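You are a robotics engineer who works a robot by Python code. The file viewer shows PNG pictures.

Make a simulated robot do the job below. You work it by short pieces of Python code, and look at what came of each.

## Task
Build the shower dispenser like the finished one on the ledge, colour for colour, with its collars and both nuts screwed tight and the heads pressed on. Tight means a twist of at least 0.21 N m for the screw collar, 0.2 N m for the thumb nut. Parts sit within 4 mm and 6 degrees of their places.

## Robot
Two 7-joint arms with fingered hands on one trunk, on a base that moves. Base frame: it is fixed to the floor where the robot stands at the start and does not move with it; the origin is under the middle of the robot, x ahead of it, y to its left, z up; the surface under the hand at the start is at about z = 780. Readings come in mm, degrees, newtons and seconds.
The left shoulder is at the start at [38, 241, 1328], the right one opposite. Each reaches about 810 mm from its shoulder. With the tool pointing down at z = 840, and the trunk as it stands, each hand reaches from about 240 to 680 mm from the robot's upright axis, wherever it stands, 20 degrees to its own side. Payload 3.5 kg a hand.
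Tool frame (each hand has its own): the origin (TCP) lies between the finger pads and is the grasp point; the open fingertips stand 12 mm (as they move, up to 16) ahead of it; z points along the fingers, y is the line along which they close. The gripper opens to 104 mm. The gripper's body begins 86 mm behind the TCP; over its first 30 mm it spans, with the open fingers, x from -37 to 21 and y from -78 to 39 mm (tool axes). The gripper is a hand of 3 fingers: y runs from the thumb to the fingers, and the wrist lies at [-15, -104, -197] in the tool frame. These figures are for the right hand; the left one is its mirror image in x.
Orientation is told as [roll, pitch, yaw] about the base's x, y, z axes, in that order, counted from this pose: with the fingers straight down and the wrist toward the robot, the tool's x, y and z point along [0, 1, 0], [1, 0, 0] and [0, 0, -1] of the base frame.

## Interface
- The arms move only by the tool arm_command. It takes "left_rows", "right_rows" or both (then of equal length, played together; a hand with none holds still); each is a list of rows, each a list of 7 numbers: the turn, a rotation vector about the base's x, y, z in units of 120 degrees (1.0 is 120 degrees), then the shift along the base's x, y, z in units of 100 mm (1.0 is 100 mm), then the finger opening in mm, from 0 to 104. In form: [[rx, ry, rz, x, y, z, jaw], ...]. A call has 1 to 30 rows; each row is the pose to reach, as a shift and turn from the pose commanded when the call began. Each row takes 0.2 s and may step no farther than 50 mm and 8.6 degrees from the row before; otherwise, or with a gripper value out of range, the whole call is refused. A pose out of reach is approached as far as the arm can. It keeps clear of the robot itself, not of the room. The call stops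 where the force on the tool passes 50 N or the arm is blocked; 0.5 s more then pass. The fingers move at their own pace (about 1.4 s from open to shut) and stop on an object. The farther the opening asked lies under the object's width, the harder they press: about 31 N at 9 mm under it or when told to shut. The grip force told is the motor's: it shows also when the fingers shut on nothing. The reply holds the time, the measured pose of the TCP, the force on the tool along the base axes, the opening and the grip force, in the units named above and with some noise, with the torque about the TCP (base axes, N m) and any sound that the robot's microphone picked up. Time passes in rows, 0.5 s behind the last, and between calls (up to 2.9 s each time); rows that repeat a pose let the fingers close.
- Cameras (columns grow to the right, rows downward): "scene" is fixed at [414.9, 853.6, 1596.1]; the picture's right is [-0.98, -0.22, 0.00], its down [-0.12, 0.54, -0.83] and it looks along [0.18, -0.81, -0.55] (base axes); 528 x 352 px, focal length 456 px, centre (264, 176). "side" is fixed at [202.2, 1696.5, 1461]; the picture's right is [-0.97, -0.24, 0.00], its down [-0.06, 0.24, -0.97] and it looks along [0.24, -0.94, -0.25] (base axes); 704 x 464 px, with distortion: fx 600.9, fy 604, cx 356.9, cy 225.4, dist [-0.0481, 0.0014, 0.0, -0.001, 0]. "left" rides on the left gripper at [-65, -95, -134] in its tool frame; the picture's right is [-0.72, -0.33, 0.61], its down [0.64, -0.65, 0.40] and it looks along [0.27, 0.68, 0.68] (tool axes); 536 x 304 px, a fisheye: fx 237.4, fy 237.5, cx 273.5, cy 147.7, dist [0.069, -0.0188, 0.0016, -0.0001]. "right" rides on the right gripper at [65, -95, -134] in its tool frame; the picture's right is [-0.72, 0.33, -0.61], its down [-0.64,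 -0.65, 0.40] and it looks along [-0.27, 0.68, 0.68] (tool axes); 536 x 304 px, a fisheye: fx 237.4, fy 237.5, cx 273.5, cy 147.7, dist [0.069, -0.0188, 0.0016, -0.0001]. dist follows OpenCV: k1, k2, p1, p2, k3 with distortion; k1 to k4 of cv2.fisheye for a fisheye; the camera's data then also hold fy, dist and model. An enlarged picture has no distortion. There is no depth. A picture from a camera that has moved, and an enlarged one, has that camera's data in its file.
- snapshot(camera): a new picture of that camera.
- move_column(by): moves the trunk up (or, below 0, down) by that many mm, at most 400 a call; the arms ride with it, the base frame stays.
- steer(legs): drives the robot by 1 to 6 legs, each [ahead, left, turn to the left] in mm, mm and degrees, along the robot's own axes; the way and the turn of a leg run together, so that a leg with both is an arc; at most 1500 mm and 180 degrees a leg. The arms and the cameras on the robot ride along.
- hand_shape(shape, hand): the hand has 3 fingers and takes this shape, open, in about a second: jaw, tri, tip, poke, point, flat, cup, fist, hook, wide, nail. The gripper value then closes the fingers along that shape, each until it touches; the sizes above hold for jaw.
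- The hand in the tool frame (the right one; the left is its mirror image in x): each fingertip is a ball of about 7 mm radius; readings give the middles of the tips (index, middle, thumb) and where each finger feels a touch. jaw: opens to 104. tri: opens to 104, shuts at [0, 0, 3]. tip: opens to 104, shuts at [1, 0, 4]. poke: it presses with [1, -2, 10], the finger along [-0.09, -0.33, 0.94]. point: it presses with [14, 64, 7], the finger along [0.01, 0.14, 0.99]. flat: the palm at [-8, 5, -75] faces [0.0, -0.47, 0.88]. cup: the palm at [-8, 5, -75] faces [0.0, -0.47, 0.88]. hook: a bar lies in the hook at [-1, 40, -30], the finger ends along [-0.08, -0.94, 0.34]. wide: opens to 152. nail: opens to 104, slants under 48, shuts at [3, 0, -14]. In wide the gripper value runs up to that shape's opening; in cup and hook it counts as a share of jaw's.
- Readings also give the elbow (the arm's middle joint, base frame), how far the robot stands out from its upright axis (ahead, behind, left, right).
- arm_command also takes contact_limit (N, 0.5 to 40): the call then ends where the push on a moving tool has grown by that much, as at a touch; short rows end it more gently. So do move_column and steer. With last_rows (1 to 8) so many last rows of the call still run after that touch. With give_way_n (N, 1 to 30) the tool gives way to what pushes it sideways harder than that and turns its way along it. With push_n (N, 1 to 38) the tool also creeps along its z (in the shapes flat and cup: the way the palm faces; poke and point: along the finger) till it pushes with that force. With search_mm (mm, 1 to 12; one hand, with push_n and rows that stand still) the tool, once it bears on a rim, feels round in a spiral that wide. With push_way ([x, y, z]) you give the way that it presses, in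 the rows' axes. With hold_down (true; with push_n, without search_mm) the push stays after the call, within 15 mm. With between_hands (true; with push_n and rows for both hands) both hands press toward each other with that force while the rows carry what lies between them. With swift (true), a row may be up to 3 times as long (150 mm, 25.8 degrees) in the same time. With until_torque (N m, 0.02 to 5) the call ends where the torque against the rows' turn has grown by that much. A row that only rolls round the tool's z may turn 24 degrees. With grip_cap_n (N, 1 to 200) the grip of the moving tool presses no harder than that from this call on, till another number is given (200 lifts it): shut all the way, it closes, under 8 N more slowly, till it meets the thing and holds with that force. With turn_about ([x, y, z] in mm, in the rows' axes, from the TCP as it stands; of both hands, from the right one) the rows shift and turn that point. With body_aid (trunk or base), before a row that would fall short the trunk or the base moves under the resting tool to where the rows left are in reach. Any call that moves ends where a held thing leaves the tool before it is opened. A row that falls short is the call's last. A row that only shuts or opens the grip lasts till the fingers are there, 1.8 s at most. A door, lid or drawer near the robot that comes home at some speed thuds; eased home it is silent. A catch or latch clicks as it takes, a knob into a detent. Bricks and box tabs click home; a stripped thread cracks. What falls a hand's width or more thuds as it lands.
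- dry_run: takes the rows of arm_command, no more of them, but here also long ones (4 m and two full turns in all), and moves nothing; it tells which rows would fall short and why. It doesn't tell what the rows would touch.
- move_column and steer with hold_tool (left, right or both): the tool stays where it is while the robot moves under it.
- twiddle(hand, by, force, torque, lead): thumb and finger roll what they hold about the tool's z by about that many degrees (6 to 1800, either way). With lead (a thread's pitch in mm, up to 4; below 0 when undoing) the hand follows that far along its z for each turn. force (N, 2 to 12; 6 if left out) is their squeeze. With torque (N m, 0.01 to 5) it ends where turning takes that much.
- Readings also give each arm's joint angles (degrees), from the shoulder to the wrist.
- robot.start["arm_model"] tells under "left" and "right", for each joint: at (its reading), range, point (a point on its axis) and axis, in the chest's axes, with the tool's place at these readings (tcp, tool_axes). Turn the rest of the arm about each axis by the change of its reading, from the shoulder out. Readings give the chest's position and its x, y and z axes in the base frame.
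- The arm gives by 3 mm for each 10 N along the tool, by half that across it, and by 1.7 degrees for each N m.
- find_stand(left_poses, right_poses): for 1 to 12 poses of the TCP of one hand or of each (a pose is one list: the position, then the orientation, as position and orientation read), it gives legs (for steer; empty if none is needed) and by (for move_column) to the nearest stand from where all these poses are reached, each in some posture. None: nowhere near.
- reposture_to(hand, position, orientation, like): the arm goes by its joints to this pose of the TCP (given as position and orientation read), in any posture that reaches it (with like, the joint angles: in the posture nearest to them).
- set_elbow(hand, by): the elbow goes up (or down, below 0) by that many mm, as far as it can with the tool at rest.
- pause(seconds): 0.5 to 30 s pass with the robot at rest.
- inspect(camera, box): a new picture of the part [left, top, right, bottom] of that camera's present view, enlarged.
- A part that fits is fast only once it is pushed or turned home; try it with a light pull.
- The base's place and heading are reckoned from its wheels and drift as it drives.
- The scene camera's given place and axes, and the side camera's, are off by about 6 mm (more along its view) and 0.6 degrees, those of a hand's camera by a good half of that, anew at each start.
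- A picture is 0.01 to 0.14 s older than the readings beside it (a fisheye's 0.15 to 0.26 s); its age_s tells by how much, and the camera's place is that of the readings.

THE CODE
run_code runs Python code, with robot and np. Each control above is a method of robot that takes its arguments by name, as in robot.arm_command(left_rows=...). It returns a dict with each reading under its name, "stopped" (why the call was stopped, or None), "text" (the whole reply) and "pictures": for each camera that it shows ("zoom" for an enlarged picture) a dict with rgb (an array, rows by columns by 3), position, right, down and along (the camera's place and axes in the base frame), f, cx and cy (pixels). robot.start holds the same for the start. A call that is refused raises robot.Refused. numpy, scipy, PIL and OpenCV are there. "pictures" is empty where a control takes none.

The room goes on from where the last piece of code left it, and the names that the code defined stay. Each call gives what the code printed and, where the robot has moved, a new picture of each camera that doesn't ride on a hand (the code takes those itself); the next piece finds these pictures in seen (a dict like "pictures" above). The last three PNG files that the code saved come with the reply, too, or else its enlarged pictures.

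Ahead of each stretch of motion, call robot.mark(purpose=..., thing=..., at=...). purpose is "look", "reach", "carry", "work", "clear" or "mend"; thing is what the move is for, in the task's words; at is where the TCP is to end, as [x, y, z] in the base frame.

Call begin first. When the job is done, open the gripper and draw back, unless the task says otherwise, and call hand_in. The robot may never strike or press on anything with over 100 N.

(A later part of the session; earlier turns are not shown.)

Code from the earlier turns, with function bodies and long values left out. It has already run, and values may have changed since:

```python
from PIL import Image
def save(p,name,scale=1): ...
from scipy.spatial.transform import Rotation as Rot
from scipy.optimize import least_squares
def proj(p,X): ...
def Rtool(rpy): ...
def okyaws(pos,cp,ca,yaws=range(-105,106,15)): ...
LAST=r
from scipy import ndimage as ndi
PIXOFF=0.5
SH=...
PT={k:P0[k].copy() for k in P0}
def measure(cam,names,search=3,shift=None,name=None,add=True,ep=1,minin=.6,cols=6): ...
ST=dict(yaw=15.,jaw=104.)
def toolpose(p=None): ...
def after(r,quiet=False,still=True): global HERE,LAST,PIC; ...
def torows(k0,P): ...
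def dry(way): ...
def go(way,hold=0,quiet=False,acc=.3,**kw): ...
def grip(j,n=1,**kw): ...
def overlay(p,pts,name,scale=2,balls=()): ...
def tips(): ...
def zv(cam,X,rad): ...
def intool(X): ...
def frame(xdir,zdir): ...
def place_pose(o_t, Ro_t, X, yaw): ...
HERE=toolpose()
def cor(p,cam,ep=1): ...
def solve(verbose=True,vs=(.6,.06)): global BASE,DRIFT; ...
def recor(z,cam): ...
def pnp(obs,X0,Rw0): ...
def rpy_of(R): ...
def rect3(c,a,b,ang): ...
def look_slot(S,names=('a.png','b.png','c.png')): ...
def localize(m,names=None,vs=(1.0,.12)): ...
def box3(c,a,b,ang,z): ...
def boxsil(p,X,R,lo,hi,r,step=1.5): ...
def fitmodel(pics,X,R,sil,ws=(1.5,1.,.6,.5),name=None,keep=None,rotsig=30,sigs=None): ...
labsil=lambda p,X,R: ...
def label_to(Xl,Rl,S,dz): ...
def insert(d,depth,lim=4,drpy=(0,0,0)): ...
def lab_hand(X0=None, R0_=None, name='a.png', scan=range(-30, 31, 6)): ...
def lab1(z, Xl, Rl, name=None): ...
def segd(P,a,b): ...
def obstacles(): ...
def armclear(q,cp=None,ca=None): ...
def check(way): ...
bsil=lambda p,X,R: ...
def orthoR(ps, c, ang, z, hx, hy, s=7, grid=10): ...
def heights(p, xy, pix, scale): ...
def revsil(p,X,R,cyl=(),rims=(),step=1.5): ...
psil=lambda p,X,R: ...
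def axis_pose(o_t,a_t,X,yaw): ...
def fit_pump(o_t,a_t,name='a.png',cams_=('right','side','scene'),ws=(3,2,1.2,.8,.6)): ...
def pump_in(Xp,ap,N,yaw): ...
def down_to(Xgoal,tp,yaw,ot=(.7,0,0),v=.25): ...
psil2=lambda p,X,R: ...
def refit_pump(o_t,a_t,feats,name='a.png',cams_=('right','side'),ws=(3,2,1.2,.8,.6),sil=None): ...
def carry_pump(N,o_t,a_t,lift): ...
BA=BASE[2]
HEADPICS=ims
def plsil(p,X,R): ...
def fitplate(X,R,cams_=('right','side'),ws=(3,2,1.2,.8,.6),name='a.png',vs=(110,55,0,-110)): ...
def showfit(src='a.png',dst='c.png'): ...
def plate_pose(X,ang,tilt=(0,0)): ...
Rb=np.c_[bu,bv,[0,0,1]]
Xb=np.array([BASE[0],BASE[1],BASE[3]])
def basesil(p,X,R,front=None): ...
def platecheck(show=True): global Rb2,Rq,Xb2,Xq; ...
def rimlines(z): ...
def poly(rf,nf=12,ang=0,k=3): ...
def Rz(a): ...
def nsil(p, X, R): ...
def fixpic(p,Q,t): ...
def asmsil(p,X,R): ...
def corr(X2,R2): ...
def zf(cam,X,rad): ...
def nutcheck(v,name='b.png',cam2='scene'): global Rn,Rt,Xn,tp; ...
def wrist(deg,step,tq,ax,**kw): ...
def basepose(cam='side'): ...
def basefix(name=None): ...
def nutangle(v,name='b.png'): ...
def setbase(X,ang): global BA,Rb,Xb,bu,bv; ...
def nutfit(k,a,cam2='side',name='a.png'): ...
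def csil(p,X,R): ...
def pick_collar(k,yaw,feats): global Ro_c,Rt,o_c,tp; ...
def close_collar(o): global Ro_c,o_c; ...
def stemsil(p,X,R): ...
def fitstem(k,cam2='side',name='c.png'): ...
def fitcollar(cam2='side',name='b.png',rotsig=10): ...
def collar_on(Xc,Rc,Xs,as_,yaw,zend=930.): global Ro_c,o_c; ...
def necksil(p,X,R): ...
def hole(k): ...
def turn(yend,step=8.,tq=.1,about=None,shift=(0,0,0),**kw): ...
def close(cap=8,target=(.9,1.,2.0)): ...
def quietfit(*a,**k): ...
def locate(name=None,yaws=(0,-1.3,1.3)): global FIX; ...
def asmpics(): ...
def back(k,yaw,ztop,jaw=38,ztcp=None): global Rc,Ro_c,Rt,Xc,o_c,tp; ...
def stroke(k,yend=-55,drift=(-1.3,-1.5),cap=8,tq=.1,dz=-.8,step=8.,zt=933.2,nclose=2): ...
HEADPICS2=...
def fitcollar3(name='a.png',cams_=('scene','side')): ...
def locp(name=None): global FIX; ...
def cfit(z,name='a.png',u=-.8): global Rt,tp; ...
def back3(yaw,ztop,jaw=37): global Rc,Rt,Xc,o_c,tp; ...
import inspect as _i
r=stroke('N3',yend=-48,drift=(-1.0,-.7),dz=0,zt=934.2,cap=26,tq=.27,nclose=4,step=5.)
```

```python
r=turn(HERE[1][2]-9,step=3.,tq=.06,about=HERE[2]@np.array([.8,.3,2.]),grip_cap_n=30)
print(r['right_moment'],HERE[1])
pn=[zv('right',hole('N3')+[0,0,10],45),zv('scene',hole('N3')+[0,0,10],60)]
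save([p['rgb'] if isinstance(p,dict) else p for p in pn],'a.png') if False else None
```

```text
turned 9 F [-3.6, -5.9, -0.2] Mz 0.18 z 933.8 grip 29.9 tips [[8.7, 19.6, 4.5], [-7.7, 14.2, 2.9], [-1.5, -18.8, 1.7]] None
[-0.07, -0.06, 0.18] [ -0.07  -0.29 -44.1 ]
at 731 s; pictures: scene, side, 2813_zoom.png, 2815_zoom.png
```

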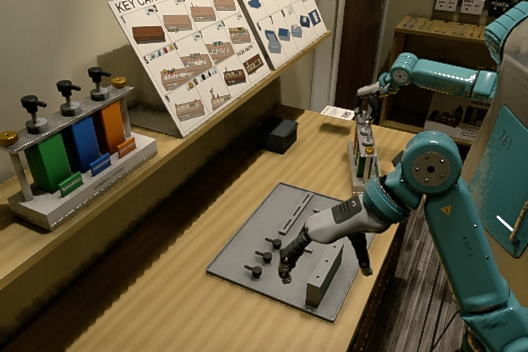

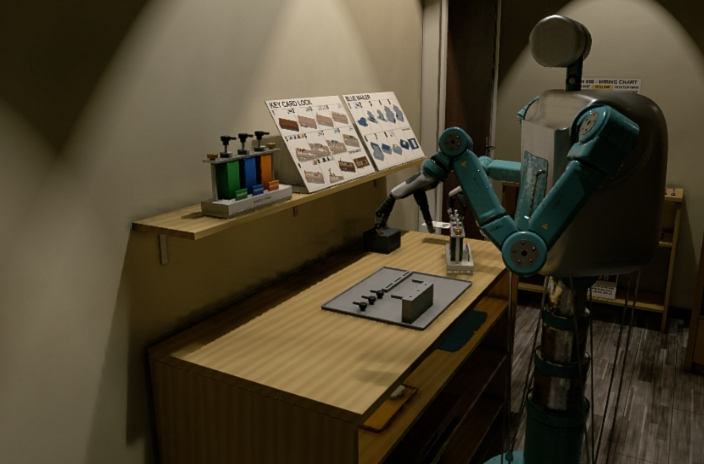

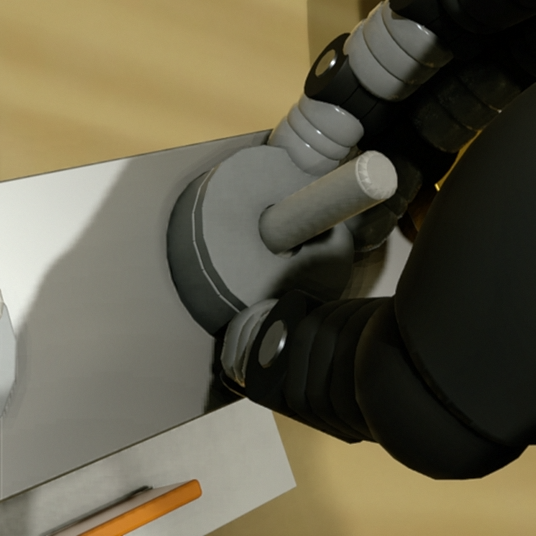

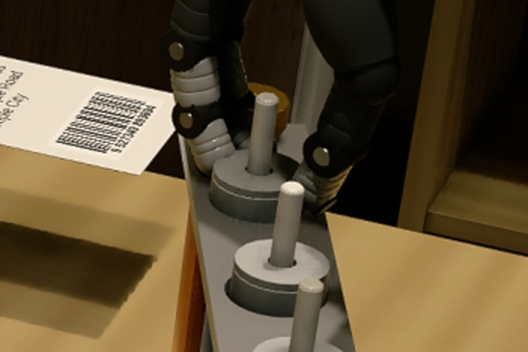

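```python
print(LAST['right_touch'],(PT.keys()))
back3(42,929.8)
print(HERE[0],HERE[1],LAST['right_force'],LAST['right_moment'])
print({k:np.round((np.array(v)-Xb)@Rb,1) for k,v in PT.items() if k[0] in 'KSTN'})
```

```text
[[7.4, 15.0, 4.4], [-3.9, 11.0, 5.7], [-0.1, -14.7, 1.4]] dict_keys(['PL', 'PR', 'H1', 'H2', 'H3', 'cA', 'cB', 'cC', 'n1', 'n2', 'oN', 'gN', 'p1', 'p2', 'p3', 'h1', 'h2', 'h3', 'pc1', 'pc2', 'pc3', 'pc4', 'bN', 'f1', 'f2', 'f3', 'K1', 'S1', 'K2', 'S2', 'K3', 'S3', 'T1', 'T2', 'N1', 'N2', 'N3', 'd1', 'd2', 'd3'])
locp [286 292] true TCP minus told [-2.95  0.95 -0.01] turn [ 0.04 -0.77 -1.25]
collar [ 96 112] [ -1.06 -68.   116.2 ] z 929.49 in tool [-1.41 -2.05  4.22]
[ 380.46 -485.77  933.75] [ 0.2  -0.2  41.94] [1.0, 0.8, -0.1] [0.01, 0.0, 0.0]
{'K1': array([ 0., 68.,  0.]), 'S1': array([-41.9,  68. ,   0. ]), 'K2': array([0., 0., 0.]), 'S2': array([-41.9,   0. ,   0. ]), 'K3': array([ -0., -68.,   0.]), 'S3': array([-41.9, -68. ,   0. ]), 'T1': array([ -0., 119.,  98.]), 'T2': array([  -0., -119.,   98.]), 'N1': array([  0.9,  67.6, 111.1]), 'N2': array([ -0.2,   1.1, 111.1]), 'N3': array([ -0.3, -67.1, 111.1])}
at 736 s; pictures: scene, side, b.png
```

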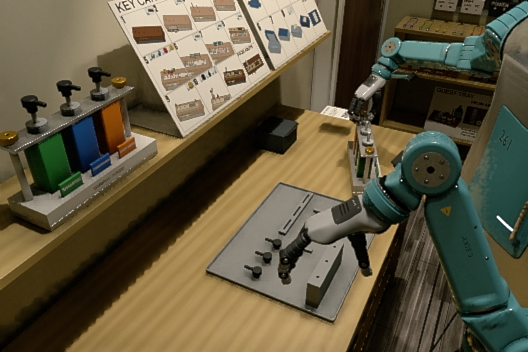

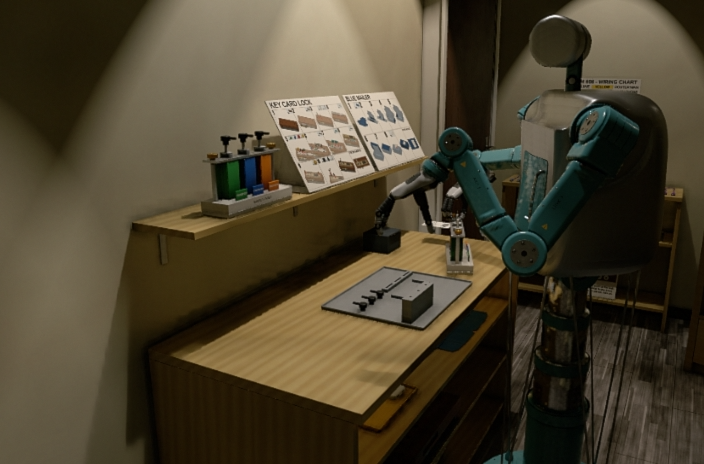

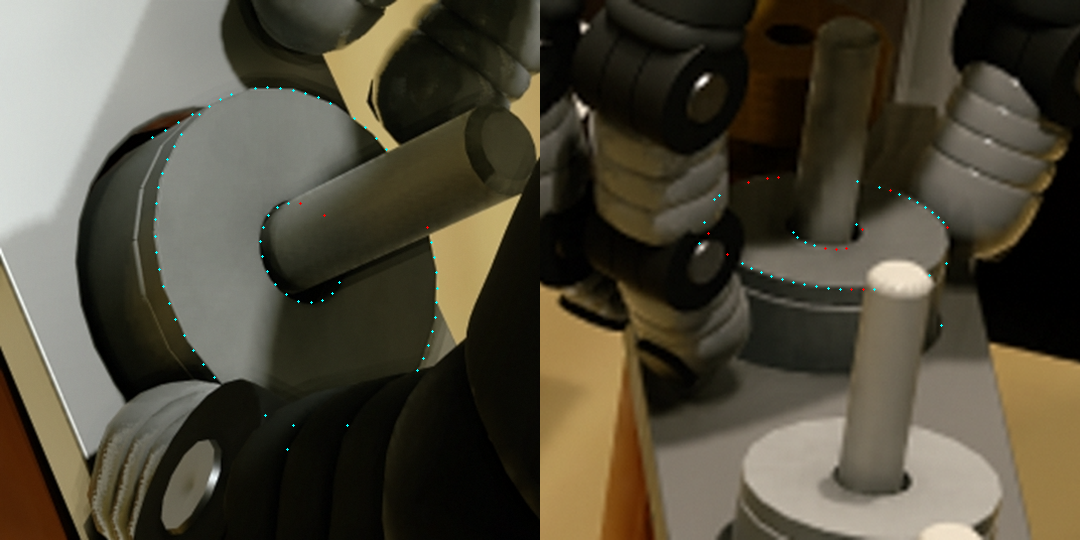

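```python
r=stroke('N3',yend=-3,drift=(-.5,-.3),dz=0,zt=933.4,cap=28,tq=.28,nclose=4,step=3.)
print(r['right_moment'])
```

```text
closed F [0.3, -0.5, 0.8] Mz 0.01 grip 20.0 corr [ 0.67 -2.41 -0.34] [[8.1, 14.7, 3.6], [-6.9, 11.8, 2.8], [0.5, -15.7, 3.5]]
turned 19 F [-0.6, 0.2, 0.3] Mz 0.36 z 932.8 grip 28.0 tips [[8.4, 16.6, 4.0], [-7.8, 16.2, 3.2], [-2.6, -19.9, 2.2]] stopped in row 8 (right hand): the torque grew by the amount asked; the commanded pose is now the measured one
[[8.7, 12.9, 4.3], [-5.0, 12.9, 5.6], [-1.2, -16.1, 1.9]]
[0.08, 0.0, 0.36]
at 739 s; pictures: scene, side
```

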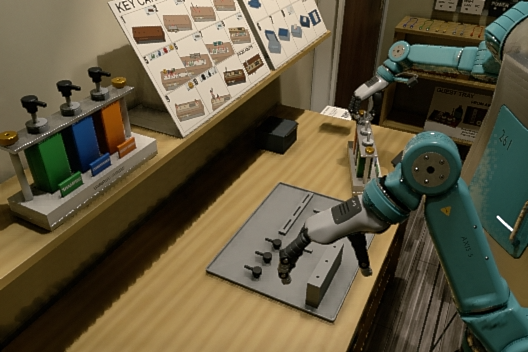

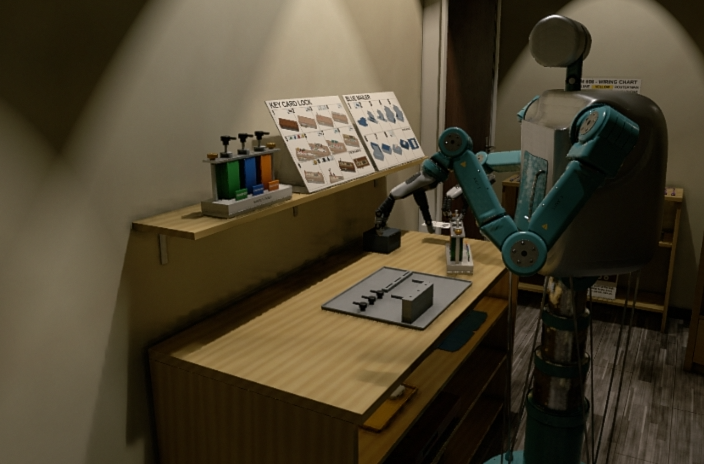

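```python
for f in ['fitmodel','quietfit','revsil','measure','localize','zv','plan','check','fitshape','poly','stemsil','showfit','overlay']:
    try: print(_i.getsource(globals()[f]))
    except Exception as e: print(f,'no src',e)
print(type(HEADPICS),len(HEADPICS),type(HEADPICS2),len(HEADPICS2))
cp=np.array(LAST['chest_position']) if 'chest_position' in LAST else None
print([k for k in LAST.keys()])
```

```text
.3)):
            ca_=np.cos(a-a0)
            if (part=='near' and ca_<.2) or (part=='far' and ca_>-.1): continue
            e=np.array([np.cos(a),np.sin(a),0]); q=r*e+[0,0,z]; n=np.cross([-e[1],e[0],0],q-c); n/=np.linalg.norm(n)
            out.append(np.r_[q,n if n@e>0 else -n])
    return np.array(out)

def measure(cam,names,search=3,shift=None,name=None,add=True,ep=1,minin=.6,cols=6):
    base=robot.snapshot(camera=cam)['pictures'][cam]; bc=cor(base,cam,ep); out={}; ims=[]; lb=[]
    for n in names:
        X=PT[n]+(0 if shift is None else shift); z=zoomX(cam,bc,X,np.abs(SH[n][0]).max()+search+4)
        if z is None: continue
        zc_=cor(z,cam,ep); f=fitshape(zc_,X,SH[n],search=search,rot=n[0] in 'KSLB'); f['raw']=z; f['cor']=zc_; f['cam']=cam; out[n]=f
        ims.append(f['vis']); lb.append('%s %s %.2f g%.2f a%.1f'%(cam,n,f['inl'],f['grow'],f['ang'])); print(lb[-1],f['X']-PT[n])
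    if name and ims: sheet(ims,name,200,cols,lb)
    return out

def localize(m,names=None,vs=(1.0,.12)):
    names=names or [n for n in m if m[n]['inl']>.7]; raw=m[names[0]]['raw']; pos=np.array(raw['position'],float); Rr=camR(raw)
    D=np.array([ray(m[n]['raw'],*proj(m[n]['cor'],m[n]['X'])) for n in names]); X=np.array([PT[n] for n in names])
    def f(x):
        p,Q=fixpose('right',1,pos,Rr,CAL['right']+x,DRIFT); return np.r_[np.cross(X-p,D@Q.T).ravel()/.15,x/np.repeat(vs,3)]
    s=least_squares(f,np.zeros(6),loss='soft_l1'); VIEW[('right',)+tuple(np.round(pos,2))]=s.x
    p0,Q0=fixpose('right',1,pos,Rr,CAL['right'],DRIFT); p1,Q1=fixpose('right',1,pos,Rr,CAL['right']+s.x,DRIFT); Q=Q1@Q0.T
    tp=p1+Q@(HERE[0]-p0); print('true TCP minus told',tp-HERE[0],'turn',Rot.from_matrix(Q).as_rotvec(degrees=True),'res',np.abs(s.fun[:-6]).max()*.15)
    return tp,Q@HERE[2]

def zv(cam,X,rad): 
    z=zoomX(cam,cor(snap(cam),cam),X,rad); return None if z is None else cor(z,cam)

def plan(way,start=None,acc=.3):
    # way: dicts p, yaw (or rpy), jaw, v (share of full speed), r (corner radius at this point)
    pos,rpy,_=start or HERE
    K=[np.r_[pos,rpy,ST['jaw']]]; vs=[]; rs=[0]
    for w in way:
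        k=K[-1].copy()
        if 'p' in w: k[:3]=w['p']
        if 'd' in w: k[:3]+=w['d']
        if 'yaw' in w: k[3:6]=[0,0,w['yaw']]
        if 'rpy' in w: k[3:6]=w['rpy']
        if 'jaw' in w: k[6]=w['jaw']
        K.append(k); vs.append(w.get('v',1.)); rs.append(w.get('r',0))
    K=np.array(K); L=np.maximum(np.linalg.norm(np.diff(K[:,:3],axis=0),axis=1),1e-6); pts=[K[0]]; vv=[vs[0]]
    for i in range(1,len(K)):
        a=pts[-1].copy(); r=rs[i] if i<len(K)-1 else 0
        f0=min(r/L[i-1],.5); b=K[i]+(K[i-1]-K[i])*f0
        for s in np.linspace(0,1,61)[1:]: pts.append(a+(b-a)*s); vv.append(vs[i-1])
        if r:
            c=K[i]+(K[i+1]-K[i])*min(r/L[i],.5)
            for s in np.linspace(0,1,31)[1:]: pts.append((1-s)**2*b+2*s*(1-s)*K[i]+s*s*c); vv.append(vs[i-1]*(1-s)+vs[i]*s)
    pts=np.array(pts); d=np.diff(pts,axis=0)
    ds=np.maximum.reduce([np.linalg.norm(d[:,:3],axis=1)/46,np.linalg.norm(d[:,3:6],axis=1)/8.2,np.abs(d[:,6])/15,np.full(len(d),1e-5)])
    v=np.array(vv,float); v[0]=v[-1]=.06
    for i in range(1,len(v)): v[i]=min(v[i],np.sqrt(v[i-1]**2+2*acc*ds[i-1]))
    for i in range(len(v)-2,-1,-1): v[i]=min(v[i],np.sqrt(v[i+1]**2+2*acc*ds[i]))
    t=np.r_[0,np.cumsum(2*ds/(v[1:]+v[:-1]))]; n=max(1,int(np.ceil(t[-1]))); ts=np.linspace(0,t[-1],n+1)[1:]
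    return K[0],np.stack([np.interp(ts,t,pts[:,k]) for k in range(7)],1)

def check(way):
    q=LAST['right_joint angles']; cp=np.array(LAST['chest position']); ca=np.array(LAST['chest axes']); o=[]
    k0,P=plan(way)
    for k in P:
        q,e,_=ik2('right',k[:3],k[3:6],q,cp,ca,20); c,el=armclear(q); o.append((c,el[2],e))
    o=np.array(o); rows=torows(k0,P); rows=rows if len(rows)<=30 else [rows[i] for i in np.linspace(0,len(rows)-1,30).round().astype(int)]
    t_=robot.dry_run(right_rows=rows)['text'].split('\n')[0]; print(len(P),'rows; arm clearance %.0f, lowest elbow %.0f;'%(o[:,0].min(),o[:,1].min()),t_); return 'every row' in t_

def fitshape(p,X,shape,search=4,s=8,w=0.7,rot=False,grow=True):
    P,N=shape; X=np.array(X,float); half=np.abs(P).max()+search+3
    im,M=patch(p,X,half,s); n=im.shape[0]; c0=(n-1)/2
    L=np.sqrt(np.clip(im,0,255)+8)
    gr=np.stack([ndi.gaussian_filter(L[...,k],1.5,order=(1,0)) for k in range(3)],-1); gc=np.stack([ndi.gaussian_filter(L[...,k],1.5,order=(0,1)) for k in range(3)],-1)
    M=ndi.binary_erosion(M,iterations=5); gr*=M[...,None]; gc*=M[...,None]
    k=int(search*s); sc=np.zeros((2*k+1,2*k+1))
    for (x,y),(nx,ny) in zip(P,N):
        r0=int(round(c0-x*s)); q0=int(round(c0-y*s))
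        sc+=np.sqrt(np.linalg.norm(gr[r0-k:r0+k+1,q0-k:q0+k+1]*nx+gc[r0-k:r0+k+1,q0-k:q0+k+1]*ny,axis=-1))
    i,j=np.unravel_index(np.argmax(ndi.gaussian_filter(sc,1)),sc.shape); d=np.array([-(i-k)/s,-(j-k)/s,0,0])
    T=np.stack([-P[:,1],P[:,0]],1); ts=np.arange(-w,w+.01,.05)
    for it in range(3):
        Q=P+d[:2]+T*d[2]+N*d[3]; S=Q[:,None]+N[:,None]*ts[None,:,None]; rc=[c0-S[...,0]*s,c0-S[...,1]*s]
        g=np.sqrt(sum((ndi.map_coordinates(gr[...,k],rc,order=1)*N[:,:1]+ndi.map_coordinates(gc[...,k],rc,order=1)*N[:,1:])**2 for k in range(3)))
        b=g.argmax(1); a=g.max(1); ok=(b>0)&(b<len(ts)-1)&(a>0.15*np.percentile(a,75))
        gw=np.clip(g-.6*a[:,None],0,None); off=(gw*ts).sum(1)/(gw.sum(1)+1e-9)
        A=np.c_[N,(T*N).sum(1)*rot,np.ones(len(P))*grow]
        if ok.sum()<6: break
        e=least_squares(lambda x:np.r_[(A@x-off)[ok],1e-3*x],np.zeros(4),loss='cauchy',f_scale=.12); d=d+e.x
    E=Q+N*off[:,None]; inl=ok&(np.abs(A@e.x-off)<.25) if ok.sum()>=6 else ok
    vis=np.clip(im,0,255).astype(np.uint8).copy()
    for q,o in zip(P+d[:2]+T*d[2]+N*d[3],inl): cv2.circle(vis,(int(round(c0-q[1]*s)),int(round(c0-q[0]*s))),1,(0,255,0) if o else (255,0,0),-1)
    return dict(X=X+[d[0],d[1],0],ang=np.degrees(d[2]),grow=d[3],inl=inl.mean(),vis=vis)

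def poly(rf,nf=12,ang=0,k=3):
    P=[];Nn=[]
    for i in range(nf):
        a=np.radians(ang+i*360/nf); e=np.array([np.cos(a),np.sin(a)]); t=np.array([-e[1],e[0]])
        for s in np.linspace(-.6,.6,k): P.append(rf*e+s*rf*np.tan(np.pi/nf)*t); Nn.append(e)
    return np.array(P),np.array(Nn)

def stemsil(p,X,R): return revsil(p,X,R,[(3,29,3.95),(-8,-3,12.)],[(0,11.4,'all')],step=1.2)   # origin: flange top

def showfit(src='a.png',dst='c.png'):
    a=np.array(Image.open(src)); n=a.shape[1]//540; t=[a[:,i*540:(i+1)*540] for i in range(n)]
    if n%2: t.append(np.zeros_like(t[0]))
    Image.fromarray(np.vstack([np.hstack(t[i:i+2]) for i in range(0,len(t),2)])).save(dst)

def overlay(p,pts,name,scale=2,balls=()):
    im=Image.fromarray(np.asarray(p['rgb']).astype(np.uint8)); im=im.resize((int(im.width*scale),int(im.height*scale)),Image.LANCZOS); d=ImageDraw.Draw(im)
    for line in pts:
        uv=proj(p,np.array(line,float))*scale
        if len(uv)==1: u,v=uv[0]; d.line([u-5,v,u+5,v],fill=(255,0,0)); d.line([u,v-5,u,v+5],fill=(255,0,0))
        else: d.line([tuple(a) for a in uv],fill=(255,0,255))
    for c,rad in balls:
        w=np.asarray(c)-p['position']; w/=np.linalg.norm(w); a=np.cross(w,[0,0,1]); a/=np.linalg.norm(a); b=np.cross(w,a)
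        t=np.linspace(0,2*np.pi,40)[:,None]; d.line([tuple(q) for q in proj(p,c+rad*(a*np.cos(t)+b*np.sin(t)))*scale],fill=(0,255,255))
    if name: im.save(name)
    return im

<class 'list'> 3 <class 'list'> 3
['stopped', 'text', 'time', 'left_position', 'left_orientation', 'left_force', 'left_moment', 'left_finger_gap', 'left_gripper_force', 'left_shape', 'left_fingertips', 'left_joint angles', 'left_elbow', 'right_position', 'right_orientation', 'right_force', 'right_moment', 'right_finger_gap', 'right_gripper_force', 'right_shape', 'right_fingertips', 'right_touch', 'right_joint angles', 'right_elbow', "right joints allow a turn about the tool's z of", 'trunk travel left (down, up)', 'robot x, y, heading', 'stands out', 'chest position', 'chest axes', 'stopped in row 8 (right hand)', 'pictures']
at 739 s; pictures: none, as the robot has not moved
```

```python
cp=np.array(LAST['chest position']); ca=np.array(LAST['chest axes'])
ys=list(range(-105,106,15)); print(ys)
for dz in (0,-25,-50,-75):
    print('dz',dz)
    for k in ('d1','d2','d3'):
        print(' ',k,okyaws([*PT[k][:2],805],cp+[0,0,dz],ca))
    for k in ('N1','N2','N3'):
        print(' ',k,okyaws([*hole(k)[:2],972],cp+[0,0,dz],ca),okyaws([*hole(k)[:2],1000],cp+[0,0,dz],ca))
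def rs(p): return np.array(Image.fromarray(np.asarray(p['rgb']).astype(np.uint8)).resize((400,400)))
Image.fromarray(np.vstack([np.hstack([rs(p) for p in HEADPICS]),np.hstack([rs(p) for p in HEADPICS2])])).save('a.png')
print([(p['position'],p['rgb'].shape) for p in HEADPICS+HEADPICS2])
```

```text
[-105, -90, -75, -60, -45, -30, -15, 0, 15, 30, 45, 60, 75, 90, 105]
dz 0
  d1 ....#########..
  d2 ...###########.
  d3 .##############
  N1 ############### ###############
  N2 ############### ###############
  N3 ############### ###############
dz -25
  d1 ...###########.
  d2 ..#############
  d3 ###############
  N1 ############### ###############
  N2 ############### ###############
  N3 ############### ###############
dz -50
  d1 ...###########.
  d2 .##############
  d3 ###############
  N1 ############### ###############
  N2 ############### ###############
  N3 ############### ###############
dz -75
  d1 ..#############
  d2 .##############
  d3 ###############
  N1 ############### .##############
  N2 ############### ###############
  N3 ############### ###############
[(array([422.33,  62.72, 994.36]), (536, 536, 3)), (array([422.33,  62.72, 994.36]), (536, 536, 3)), (array([422.33,  62.72, 994.36]), (536, 536, 3)), (array([521.41, -32.88, 963.27]), (536, 536, 3)), (array([521.41, -32.88, 963.27]), (536, 536, 3)), (array([521.41, -32.88, 963.27]), (536, 536, 3))]
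at 739 s; pictures: a.png
```

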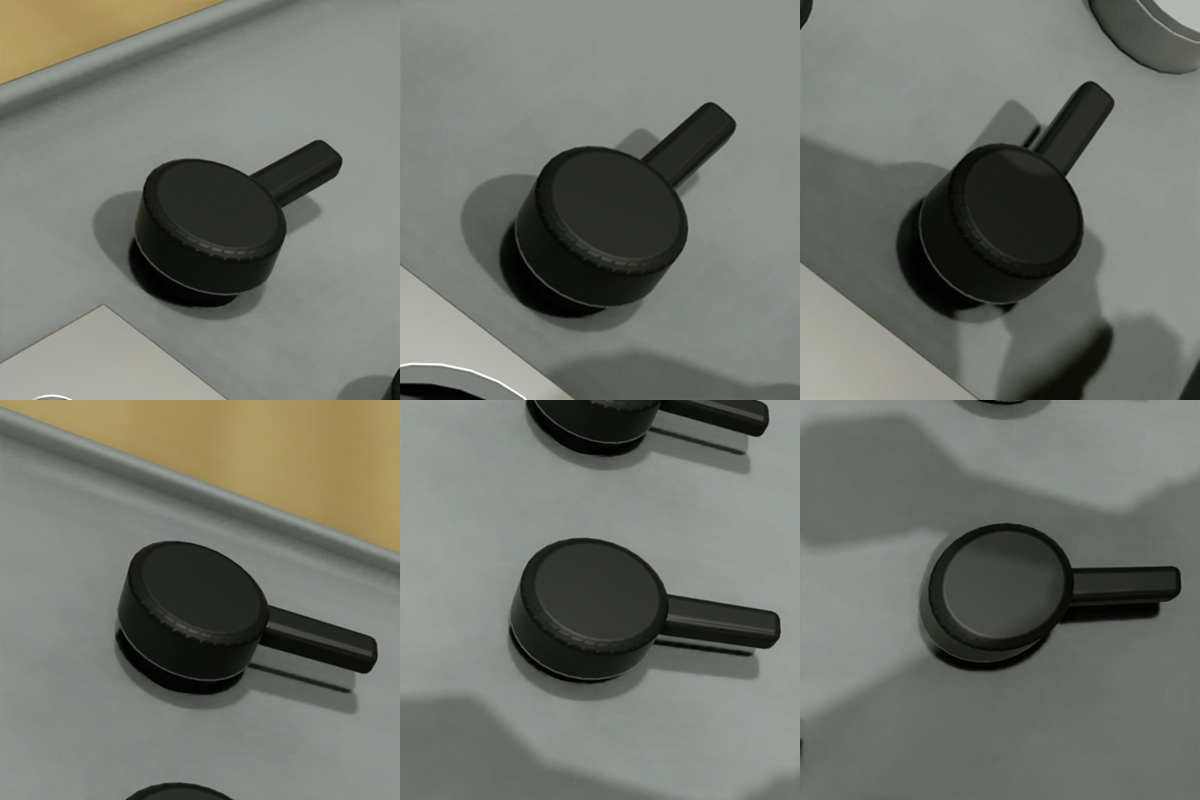

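```python
HD=dict(r=12.,h=12.,f=1.2,L=33.,w=3.5,zt=-2.,zb=-8.,fs=1.2,rb=8.,hb=22.)
def suppts(pts,c):
    return pts
def hsil(p,X,R,D=None,boss=False):
    D=D or HD; c=(np.asarray(p['position'])-X)@R; out=[]; d=np.hypot(c[0],c[1]); a0=np.arctan2(c[1],c[0])
    S=revsil(p,X,R,[(-D['h']+1,-D['f']-.5,D['r'])],[],step=1.2); out+=list(S)
    # rounded top rim, far side; lower rim, near side
    for a in np.arange(0,2*np.pi,.12):
        e=np.array([np.cos(a),np.sin(a),0]); t=np.array([-e[1],e[0],0]); ca_=np.cos(a-a0)
        if ca_<-.1:
            q=(D['r']-D['f'])*e+[0,0,-D['f']]; n=np.cross(t,q-c); n/=np.linalg.norm(n); n=n if n@e>0 else -n; out.append(np.r_[q+D['f']*n,n])
        if ca_>.2:
            q=D['r']*e+[0,0,-D['h']]; n=np.cross(t,q-c); n/=np.linalg.norm(n); n=n if n@e>0 else -n; out.append(np.r_[q,n])
    out=[o for o in out if not(o[0]>0 and abs(o[1])<D['w']+3)]
    # spout: outline of a rounded bar
    cs=np.array([[0,sy*(D['w']-D['fs']),z] for sy in(-1,1) for z in (D['zt']-D['fs'],D['zb']+D['fs'])])
    for x in np.arange(D['r']+6,D['L']-2,1.):
        q0=np.array([x,0,(D['zt']+D['zb'])/2]); n=np.cross([1,0,0],q0-c); n/=np.linalg.norm(n)
        for s in (1,-1):
            q=cs[np.argmax(cs@(s*n))]+[x,0,0]; out.append(np.r_[q+D['fs']*s*n,s*n])
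    zE=D['zt']-D['fs'] if c[0]<D['L'] else D['zb']+D['fs']
    for y in np.linspace(-1.8,1.8,5):
        q=np.array([D['L']-D['fs'],y,zE]); n=np.cross([0,1,0],q-c); n/=np.linalg.norm(n); n=n if n[0]>0 else -n; out.append(np.r_[q+D['fs']*n,n])
    if boss:
        out+=list(revsil(p,X,R,[],[(-D['hb'],D['rb'],'near')]))
    return np.array(out)
ims=[]
for i,k in enumerate(('d1','d2','d3')):
    X,R=fitmodel([HEADPICS[i],HEADPICS2[i]],PT[k],Rz(-15),lambda p,X,R:hsil(p,X,R,boss=True),ws=(2,1.2,.8,.6),rotsig=3,name='a.png')
    print(k,X,Rot.from_matrix(R).as_euler('xyz',degrees=True)); ims.append(np.array(Image.open('a.png')))
Image.fromarray(np.vstack(ims[1:])).save('a.png')
```

```text
inliers [(77, 86), (73, 88)]
d1 [590.23 104.41 803.65] [  0.1   -1.52 -14.62]
inliers [(79, 89), (65, 87)]
d2 [576.26  51.28 803.58] [ -0.52  -3.27 -15.17]
inliers [(79, 89), (74, 91)]
d3 [562.19  -2.13 803.74] [  0.67  -2.93 -14.71]
at 739 s; pictures: a.png
```

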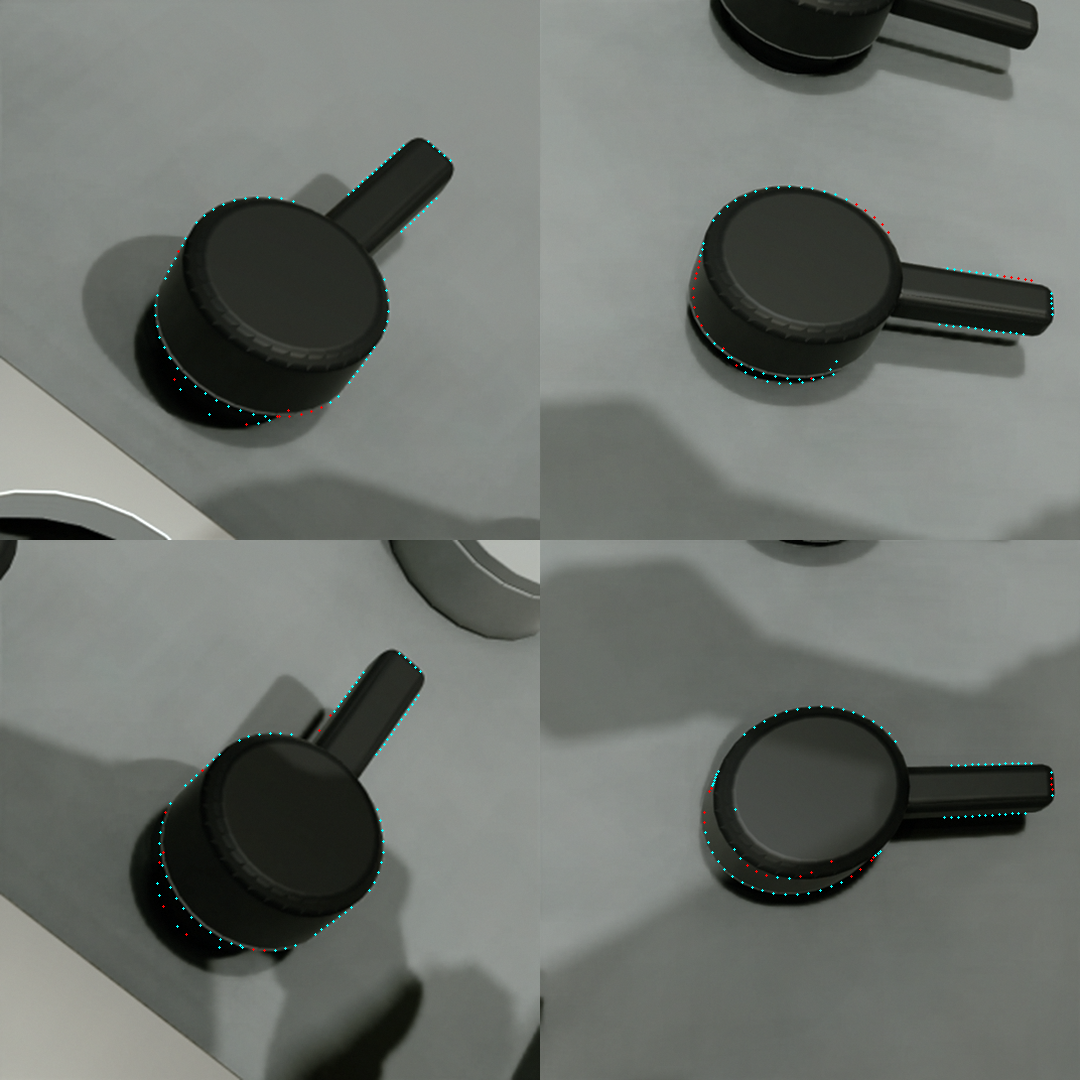

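```python
def edges(p,X,R,S,w):
    im=ndi.gaussian_filter(np.sqrt(np.asarray(p['rgb'],np.float32)+8),(1,1,0))
    Pw=X+S[:,:3]@R.T; Nw=S[:,3:]@R.T; ts=np.arange(-w-.3,w+.31,.05)
    uv=proj(p,Pw[:,None]+Nw[:,None]*ts[None,:,None])-PIXOFF
    pr=np.stack([ndi.map_coordinates(im[...,k],[uv[...,1],uv[...,0]],order=1,mode='nearest') for k in range(3)],-1)
    g=np.linalg.norm(ndi.gaussian_filter1d(pr,2,axis=1,order=1),axis=-1)[:,6:-6]; t2=ts[6:-6]; b=g.argmax(1); a=g.max(1)
    ok=(b>0)&(b<len(t2)-1)&(a>.04)
    return (Pw+Nw*t2[b][:,None])[ok],Nw[ok]
names=['r','h','f','L','w','zt','zb']
x=np.r_[[HD[n] for n in names],np.concatenate([[*PT[k][:2],-15] for k in('d1','d2','d3')]),804.]
def unpack(x):
    D=dict(HD); D.update(zip(names,x[:7])); return D,[(np.array([x[7+3*i],x[8+3*i],x[-1]]),Rz(x[9+3*i])) for i in range(3)]
from scipy.spatial import cKDTree
for w in (1.5,1.,.8,.6):
    D,Ps=unpack(x); data=[]
    for i in range(3):
        for p in (HEADPICS[i],HEADPICS2[i]):
            E,N=edges(p,*Ps[i],hsil(p,*Ps[i],D),w); data.append((i,p,E,N))
    def f(x):
        D,Ps=unpack(x); r=[]
        for i,p,E,N in data:
            X,R=Ps[i]; S=hsil(p,X,R,D); Pw=X+S[:,:3]@R.T; j=cKDTree(np.c_[Pw,3*S[:,3:]@R.T]).query(np.c_[E,3*N])[1]; r.append(((Pw[j]-E)*(S[j,3:]@R.T)).sum(1))
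        return np.concatenate(r+[(x[:7]-np.array([HD[n] for n in names]))/5])
    s=least_squares(f,x,loss='cauchy',f_scale=.2,diff_step=None,x_scale=1.); x=s.x
print(dict(zip(names,x[:7].round(2))),x[7:].round(2),np.median(np.abs(s.fun)))
def br(p): return (np.clip(np.asarray(p['rgb'],float)/110,0,1)**.55*255).astype(np.uint8)
Image.fromarray(np.hstack([br(HEADPICS[0]),br(HEADPICS[1])])).save('a.png')
```

```text
{'r': np.float64(11.9), 'h': np.float64(10.78), 'f': np.float64(-0.38), 'L': np.float64(33.75), 'w': np.float64(3.36), 'zt': np.float64(-0.15), 'zb': np.float64(-6.16)} [590.2  104.29 -14.62 576.25  51.16 -14.66 562.33  -2.09 -14.68 802.67] 0.05295767789348126
at 739 s; pictures: a.png
```

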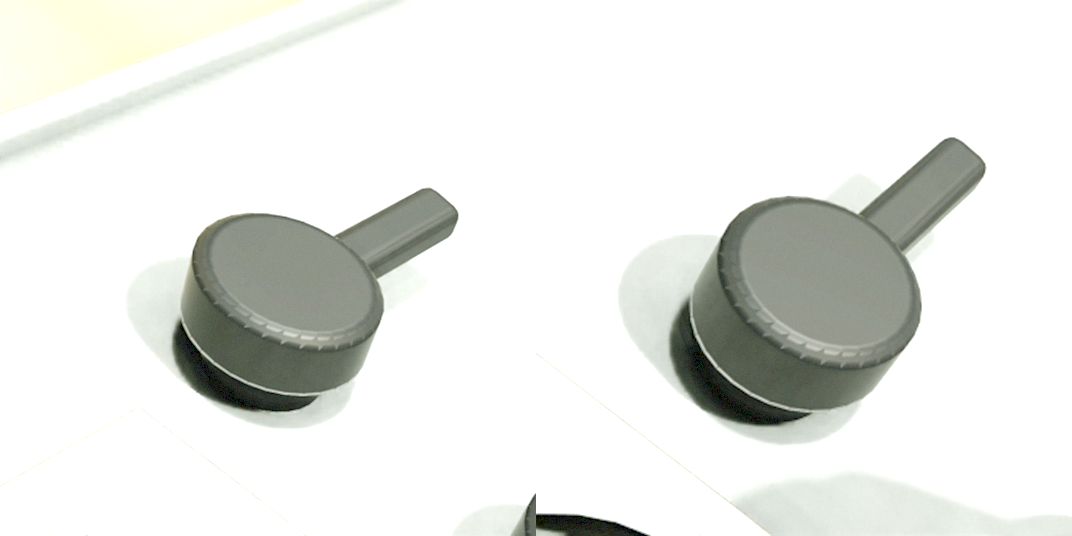

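```python
HD.update(dict(zip(names,x[:7]))); HD['f']=0.; HD['h']=10.9; HD['zt']=-.25; HD['zb']=-6.25
HP={k:np.array([x[7+3*i],x[8+3*i],802.8]) for i,k in enumerate(('d1','d2','d3'))}; HY=-14.65
for rb in (8,9,10,11):
    o=[]
    for p,k in ((HEADPICS[0],'d1'),(HEADPICS[1],'d2'),(HEADPICS2[0],'d1'),(HEADPICS2[2],'d3')):
        best=None
        for hb in np.arange(15,24,.25):
            S=revsil(p,HP[k],np.eye(3),[],[(-hb,rb,'near')],step=.7); 
            im=np.asarray(p['rgb'],float).mean(2); P_=HP[k]+S[:,:3]
            a=ndi.map_coordinates(im,(proj(p,P_+.25*S[:,3:])-PIXOFF).T[::-1],order=1); b=ndi.map_coordinates(im,(proj(p,P_-.25*S[:,3:])-PIXOFF).T[::-1],order=1)
            sc=np.mean((a-b)*(b<25))
            if best is None or sc>best[0]: best=(round(sc,1),hb)
        o.append(best)
    print(rb,o)
print(HERE[0],HERE[1],PT['d3'],[k for k in SH.keys()])
```

```text
8 [(np.float64(29.1), np.float64(20.5)), (np.float64(18.0), np.float64(15.75)), (np.float64(29.8), np.float64(21.0)), (np.float64(6.2), np.float64(17.25))]
9 [(np.float64(14.5), np.float64(19.0)), (np.float64(8.9), np.float64(23.75)), (np.float64(32.4), np.float64(19.75)), (np.float64(4.4), np.float64(15.0))]
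10 [(np.float64(8.9), np.float64(17.5)), (np.float64(10.6), np.float64(22.25)), (np.float64(35.3), np.float64(18.25)), (np.float64(3.4), np.float64(15.0))]
11 [(np.float64(10.9), np.float64(20.5)), (np.float64(14.1), np.float64(20.5)), (np.float64(49.2), np.float64(17.0)), (np.float64(11.5), np.float64(22.25))]
[ 379.58 -488.87  932.55] [ 0.62 -0.12 22.92] [562.5  -1.3 804.5] ['PL', 'PR', 'H1', 'H2', 'H3', 'cA', 'cB', 'cC', 'oN', 'gN', 'bN', 'f1', 'f2', 'f3', 'n1', 'n2', 'K1', 'S1', 'K2', 'S2', 'K3', 'S3', 'T1', 'T2', 'N1', 'N2', 'N3', 'd1', 'd2', 'd3']
at 739 s; pictures: none, as the robot has not moved
```

```python
YP=HY+90; YS=YP+(BA+180-HY)-360; print(YP,YS)
FIX={}
c=HP['d3']; pre=np.array([c[0],c[1],836.])
p0=HERE[0].copy(); y0=HERE[1][2]
way=[dict(p=p0+[0,0,50],yaw=y0,jaw=40,v=.5,r=12),dict(p=[470,-400,990],yaw=40,v=1,r=60),dict(p=pre+[0,-10,45],yaw=YP-2,jaw=36,v=1,r=35),dict(p=pre,yaw=YP,jaw=36,v=.5)]
ST['jaw']=40.
ok=check(way)
if ok:
    robot.mark(purpose='clear',thing='screw collar',at=[float(v) for v in p0+[0,0,50]])
    r=grip(40,1)
    robot.mark(purpose='reach',thing='head',at=[float(c[0]),float(c[1]),802.5])
    r=go(way,hold=1)
    save(PIC,'a.png',2) if 'rgb' in PIC else None
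```

```text
75.35 -82.83000000000004
18 rows; arm clearance 122, lowest elbow 1111; every row is in reach
t 740.4 stopped: None | pos [ 379.84 -486.35  931.12] rpy [ 0.6  -0.21 22.5 ] read [380.7, -489.2, 933.0] F [-0.4, -0.8, 0.7] M [0.04, -0.01, 0.02] gap 40.3 grip 0.0
    right_mean force: [-0.14, 0.04, 0.03] | right_fingertips: [[9.0, 27.3, 3.3], [-8.6, 27.1, 4.1], [-0.5, -28.4, 2.5]] | right_joint angles: [-41.1, 49.1, 51.3, 69.4, 98.4, -62.6, -67.9] | right joints allow a turn about the tool's z of: [160.0, -50.0]
t 744.4 stopped: None | pos [562.26  -4.72 837.54] rpy [-0.05  0.16 75.07] read [563.4, -3.1, 838.5] F [0.0, 0.3, -0.8] M [-0.01, 0.03, 0.0] gap 36.2 grip 0.2
    right_fingertips: [[8.7, 25.7, 4.4], [-8.9, 24.6, 3.6], [0.2, -25.8, 3.0]] | right_joint angles: [29.9, 31.2, -31.5, 64.8, 72.7, -57.7, -61.8] | right joints allow a turn about the tool's z of: [180.0, -40.0]
at 744 s; pictures: scene, side, a.png
```

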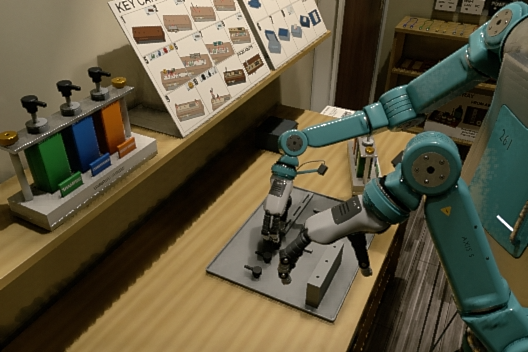

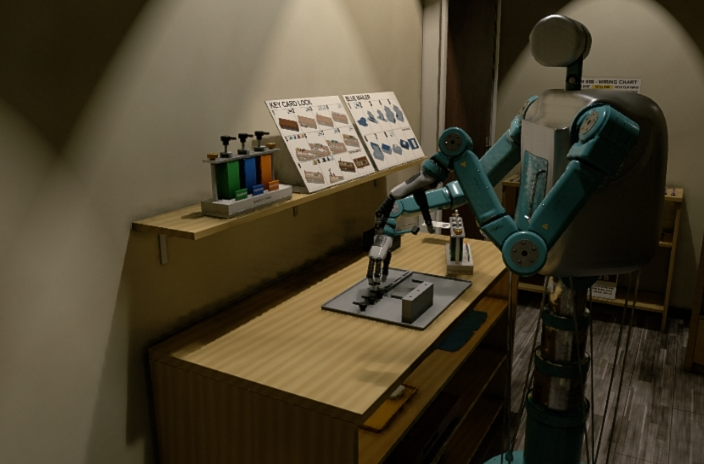

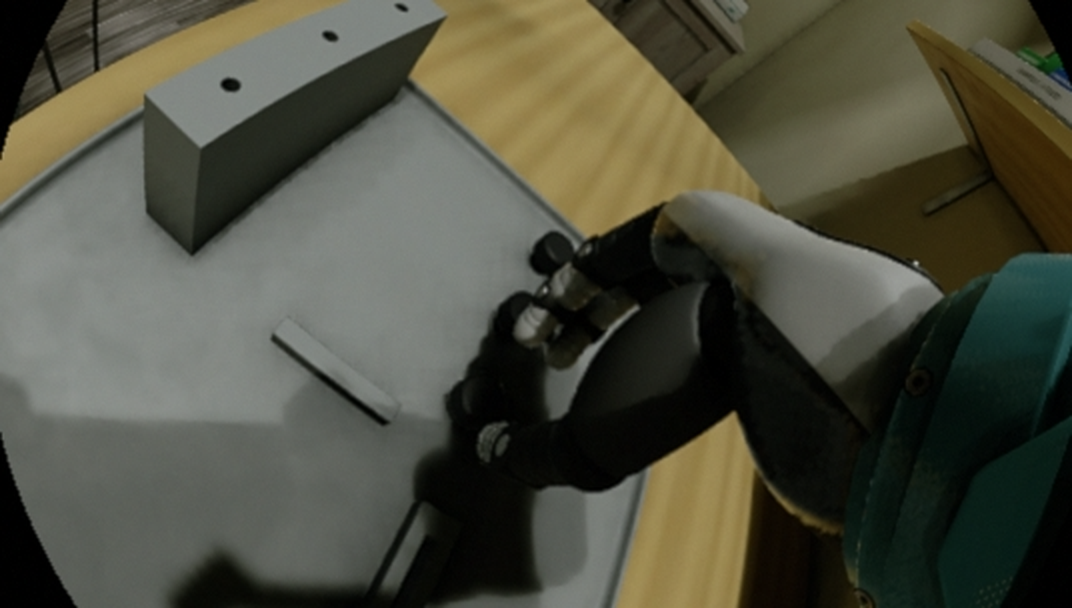

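```python
def bright(p,top=110,g=.55):
    q=dict(p); q['rgb']=(np.clip(np.asarray(p['rgb'],float)/top,0,1)**g*255); return q
FIX={}
m=measure('right',['f1','f2','f3'],search=3,name='b.png')
ps=[zv('right',HP[k]-[0,0,6],30) for k in('d3','d2','d1')]
out=[]
for k,p in zip(('d3','d2','d1'),ps):
    X,R=fitmodel([bright(p,70)],HP[k],Rz(HY),hsil,ws=(2.5,1.5,1.,.7),rotsig=.05,name='a.png'); out.append(np.array(Image.open('a.png')))
    d=(X-p['position']); X2=p['position']+d*(HP[k][2]-p['position'][2])/d[2]
    print(k,X-HP[k],X2-HP[k])
Image.fromarray(np.hstack(out)).save('a.png')
```

```text
inliers [(58, 74)]
d3 [-0.09  1.36 -2.82] [-1.52  0.04  0.  ]
inliers [(51, 67)]
d2 [-0.43  0.95 -2.13] [-1.69 -0.7   0.  ]
inliers [(55, 72)]
d1 [-1.22 -0.34 -0.76] [-1.73 -1.16  0.  ]
at 744 s; pictures: a.png
```

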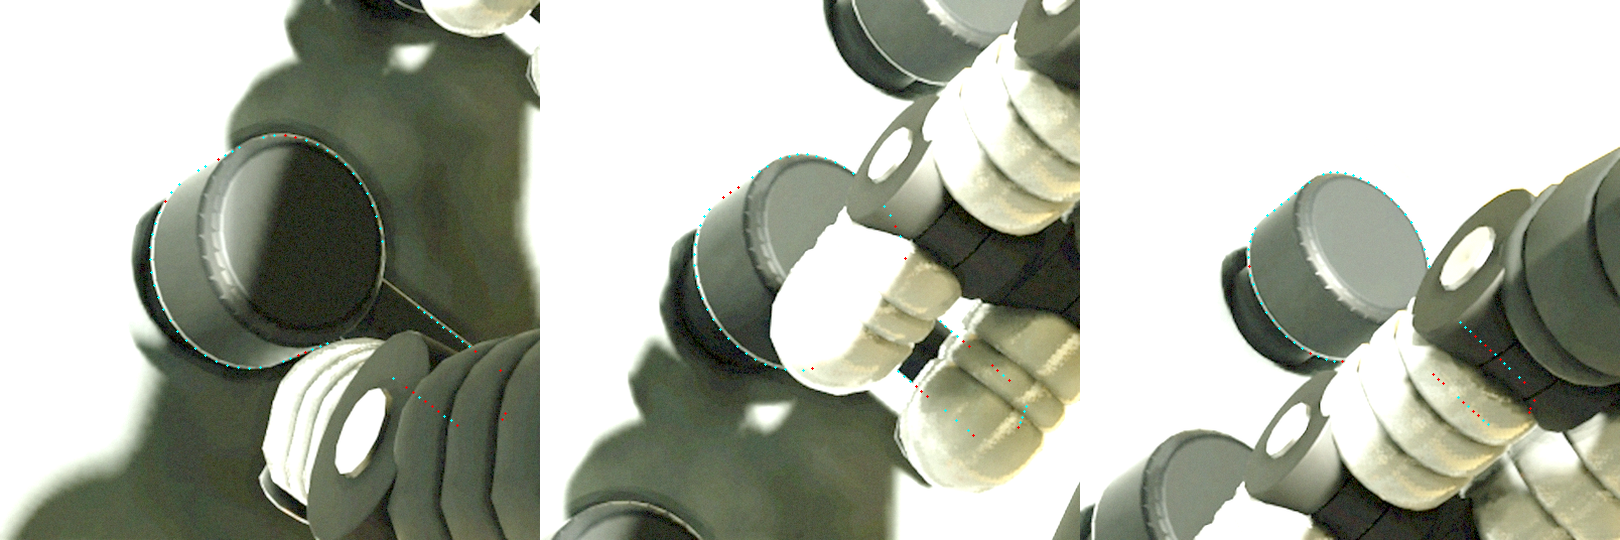

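```python
OH=np.array([.4,.5,0.])
def headfit(X,R,name='a.png',top=70,ws=(2.5,1.5,1.,.7),rotsig=.05,cams=('right',),sil=None):
    ps=[bright(zv(c,X+R@np.array([4,0,-6]),32),top if c=='right' else 160) for c in cams]
    return fitmodel(ps,X,R,sil or hsil,ws=ws,rotsig=rotsig,name=name)
c=HP['d3']+[-.8,.6,-1.]
goal=c-Rtool([0,0,YP])@OH
r=go([dict(p=goal+[0,0,18],yaw=YP,v=.4,r=5),dict(p=goal,v=.16)],hold=1)
X,R=headfit(c,Rz(HY)); print(X-HP['d3'],intool(X))
```

```text
t 745.5 stopped: None | pos [560.33  -1.08 802.03] rpy [ 0.06  0.08 75.47] read [562.3, -0.7, 801.6] F [0.8, -0.1, 0.9] M [-0.03, 0.0, -0.04] gap 36.2 grip 0.0
    right_fingertips: [[8.7, 25.7, 4.4], [-8.9, 24.6, 3.6], [0.2, -25.8, 3.0]] | right_joint angles: [31.1, 26.9, -31.5, 54.7, 74.1, -54.8, -70.0] | right joints allow a turn about the tool's z of: [160.0, -30.0]
inliers [(53, 63)]
[-1.86  1.64 -0.55] [ 0.02  0.65 -0.22]
at 745 s; pictures: scene, side, a.png
```

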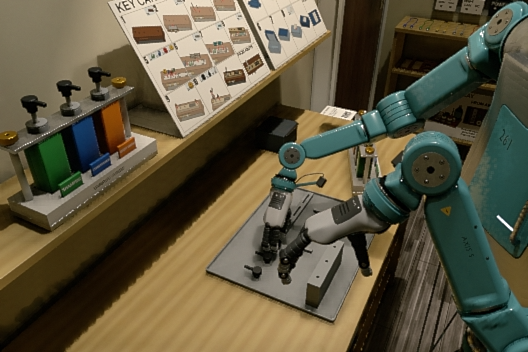

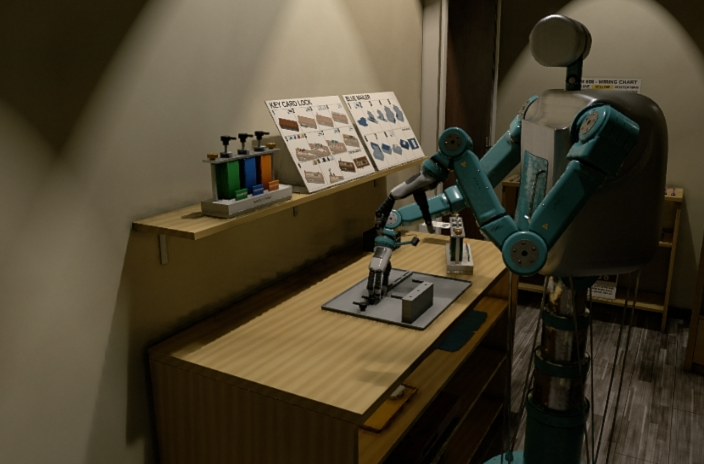

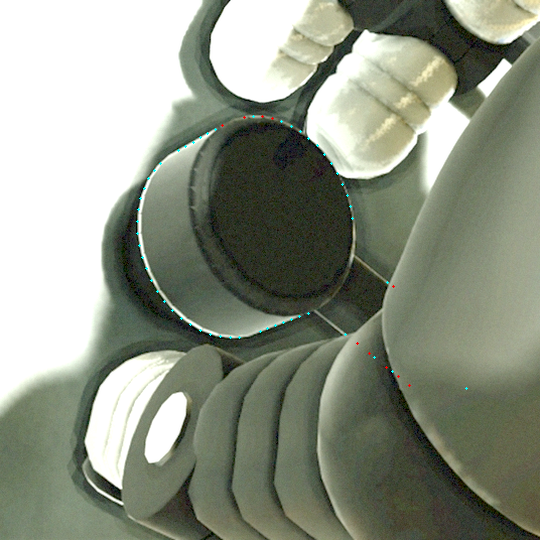

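```python
r=grip(0,3,grip_cap_n=8)
X2,R2=headfit(X,Rz(HY),rotsig=10); print(X2-X,intool(X2),Rot.from_matrix(R2).as_euler('xyz',degrees=True))
```

```text
t 747.2 stopped: None | pos [560.17  -0.89 802.34] rpy [ 0.03  0.09 75.49] read [562.2, -0.5, 801.9] F [0.8, 1.1, 0.5] M [0.02, -0.02, 0.02] gap 17.3 grip 5.8
    right_mean force: [-0.31, 0.26, 0.43] | right_fingertips: [[8.3, 15.1, 4.1], [-9.1, 14.9, 3.6], [-0.5, -17.6, 3.3]] | right_touch: [[6.5, 10.5, 4.1], [-5.6, 11.3, 3.9], [0.3, -12.2, 3.2]] | right_joint angles: [31.0, 27.0, -31.5, 54.8, 74.1, -54.8, -69.9] | right joints allow a turn about the tool's z of: [160.0, -30.0]
inliers [(49, 64)]
[1.04 0.53 0.44] [-1.05  1.28 -0.34] [  1.89  -0.07 -13.9 ]
at 747 s; pictures: scene, side, a.png
```

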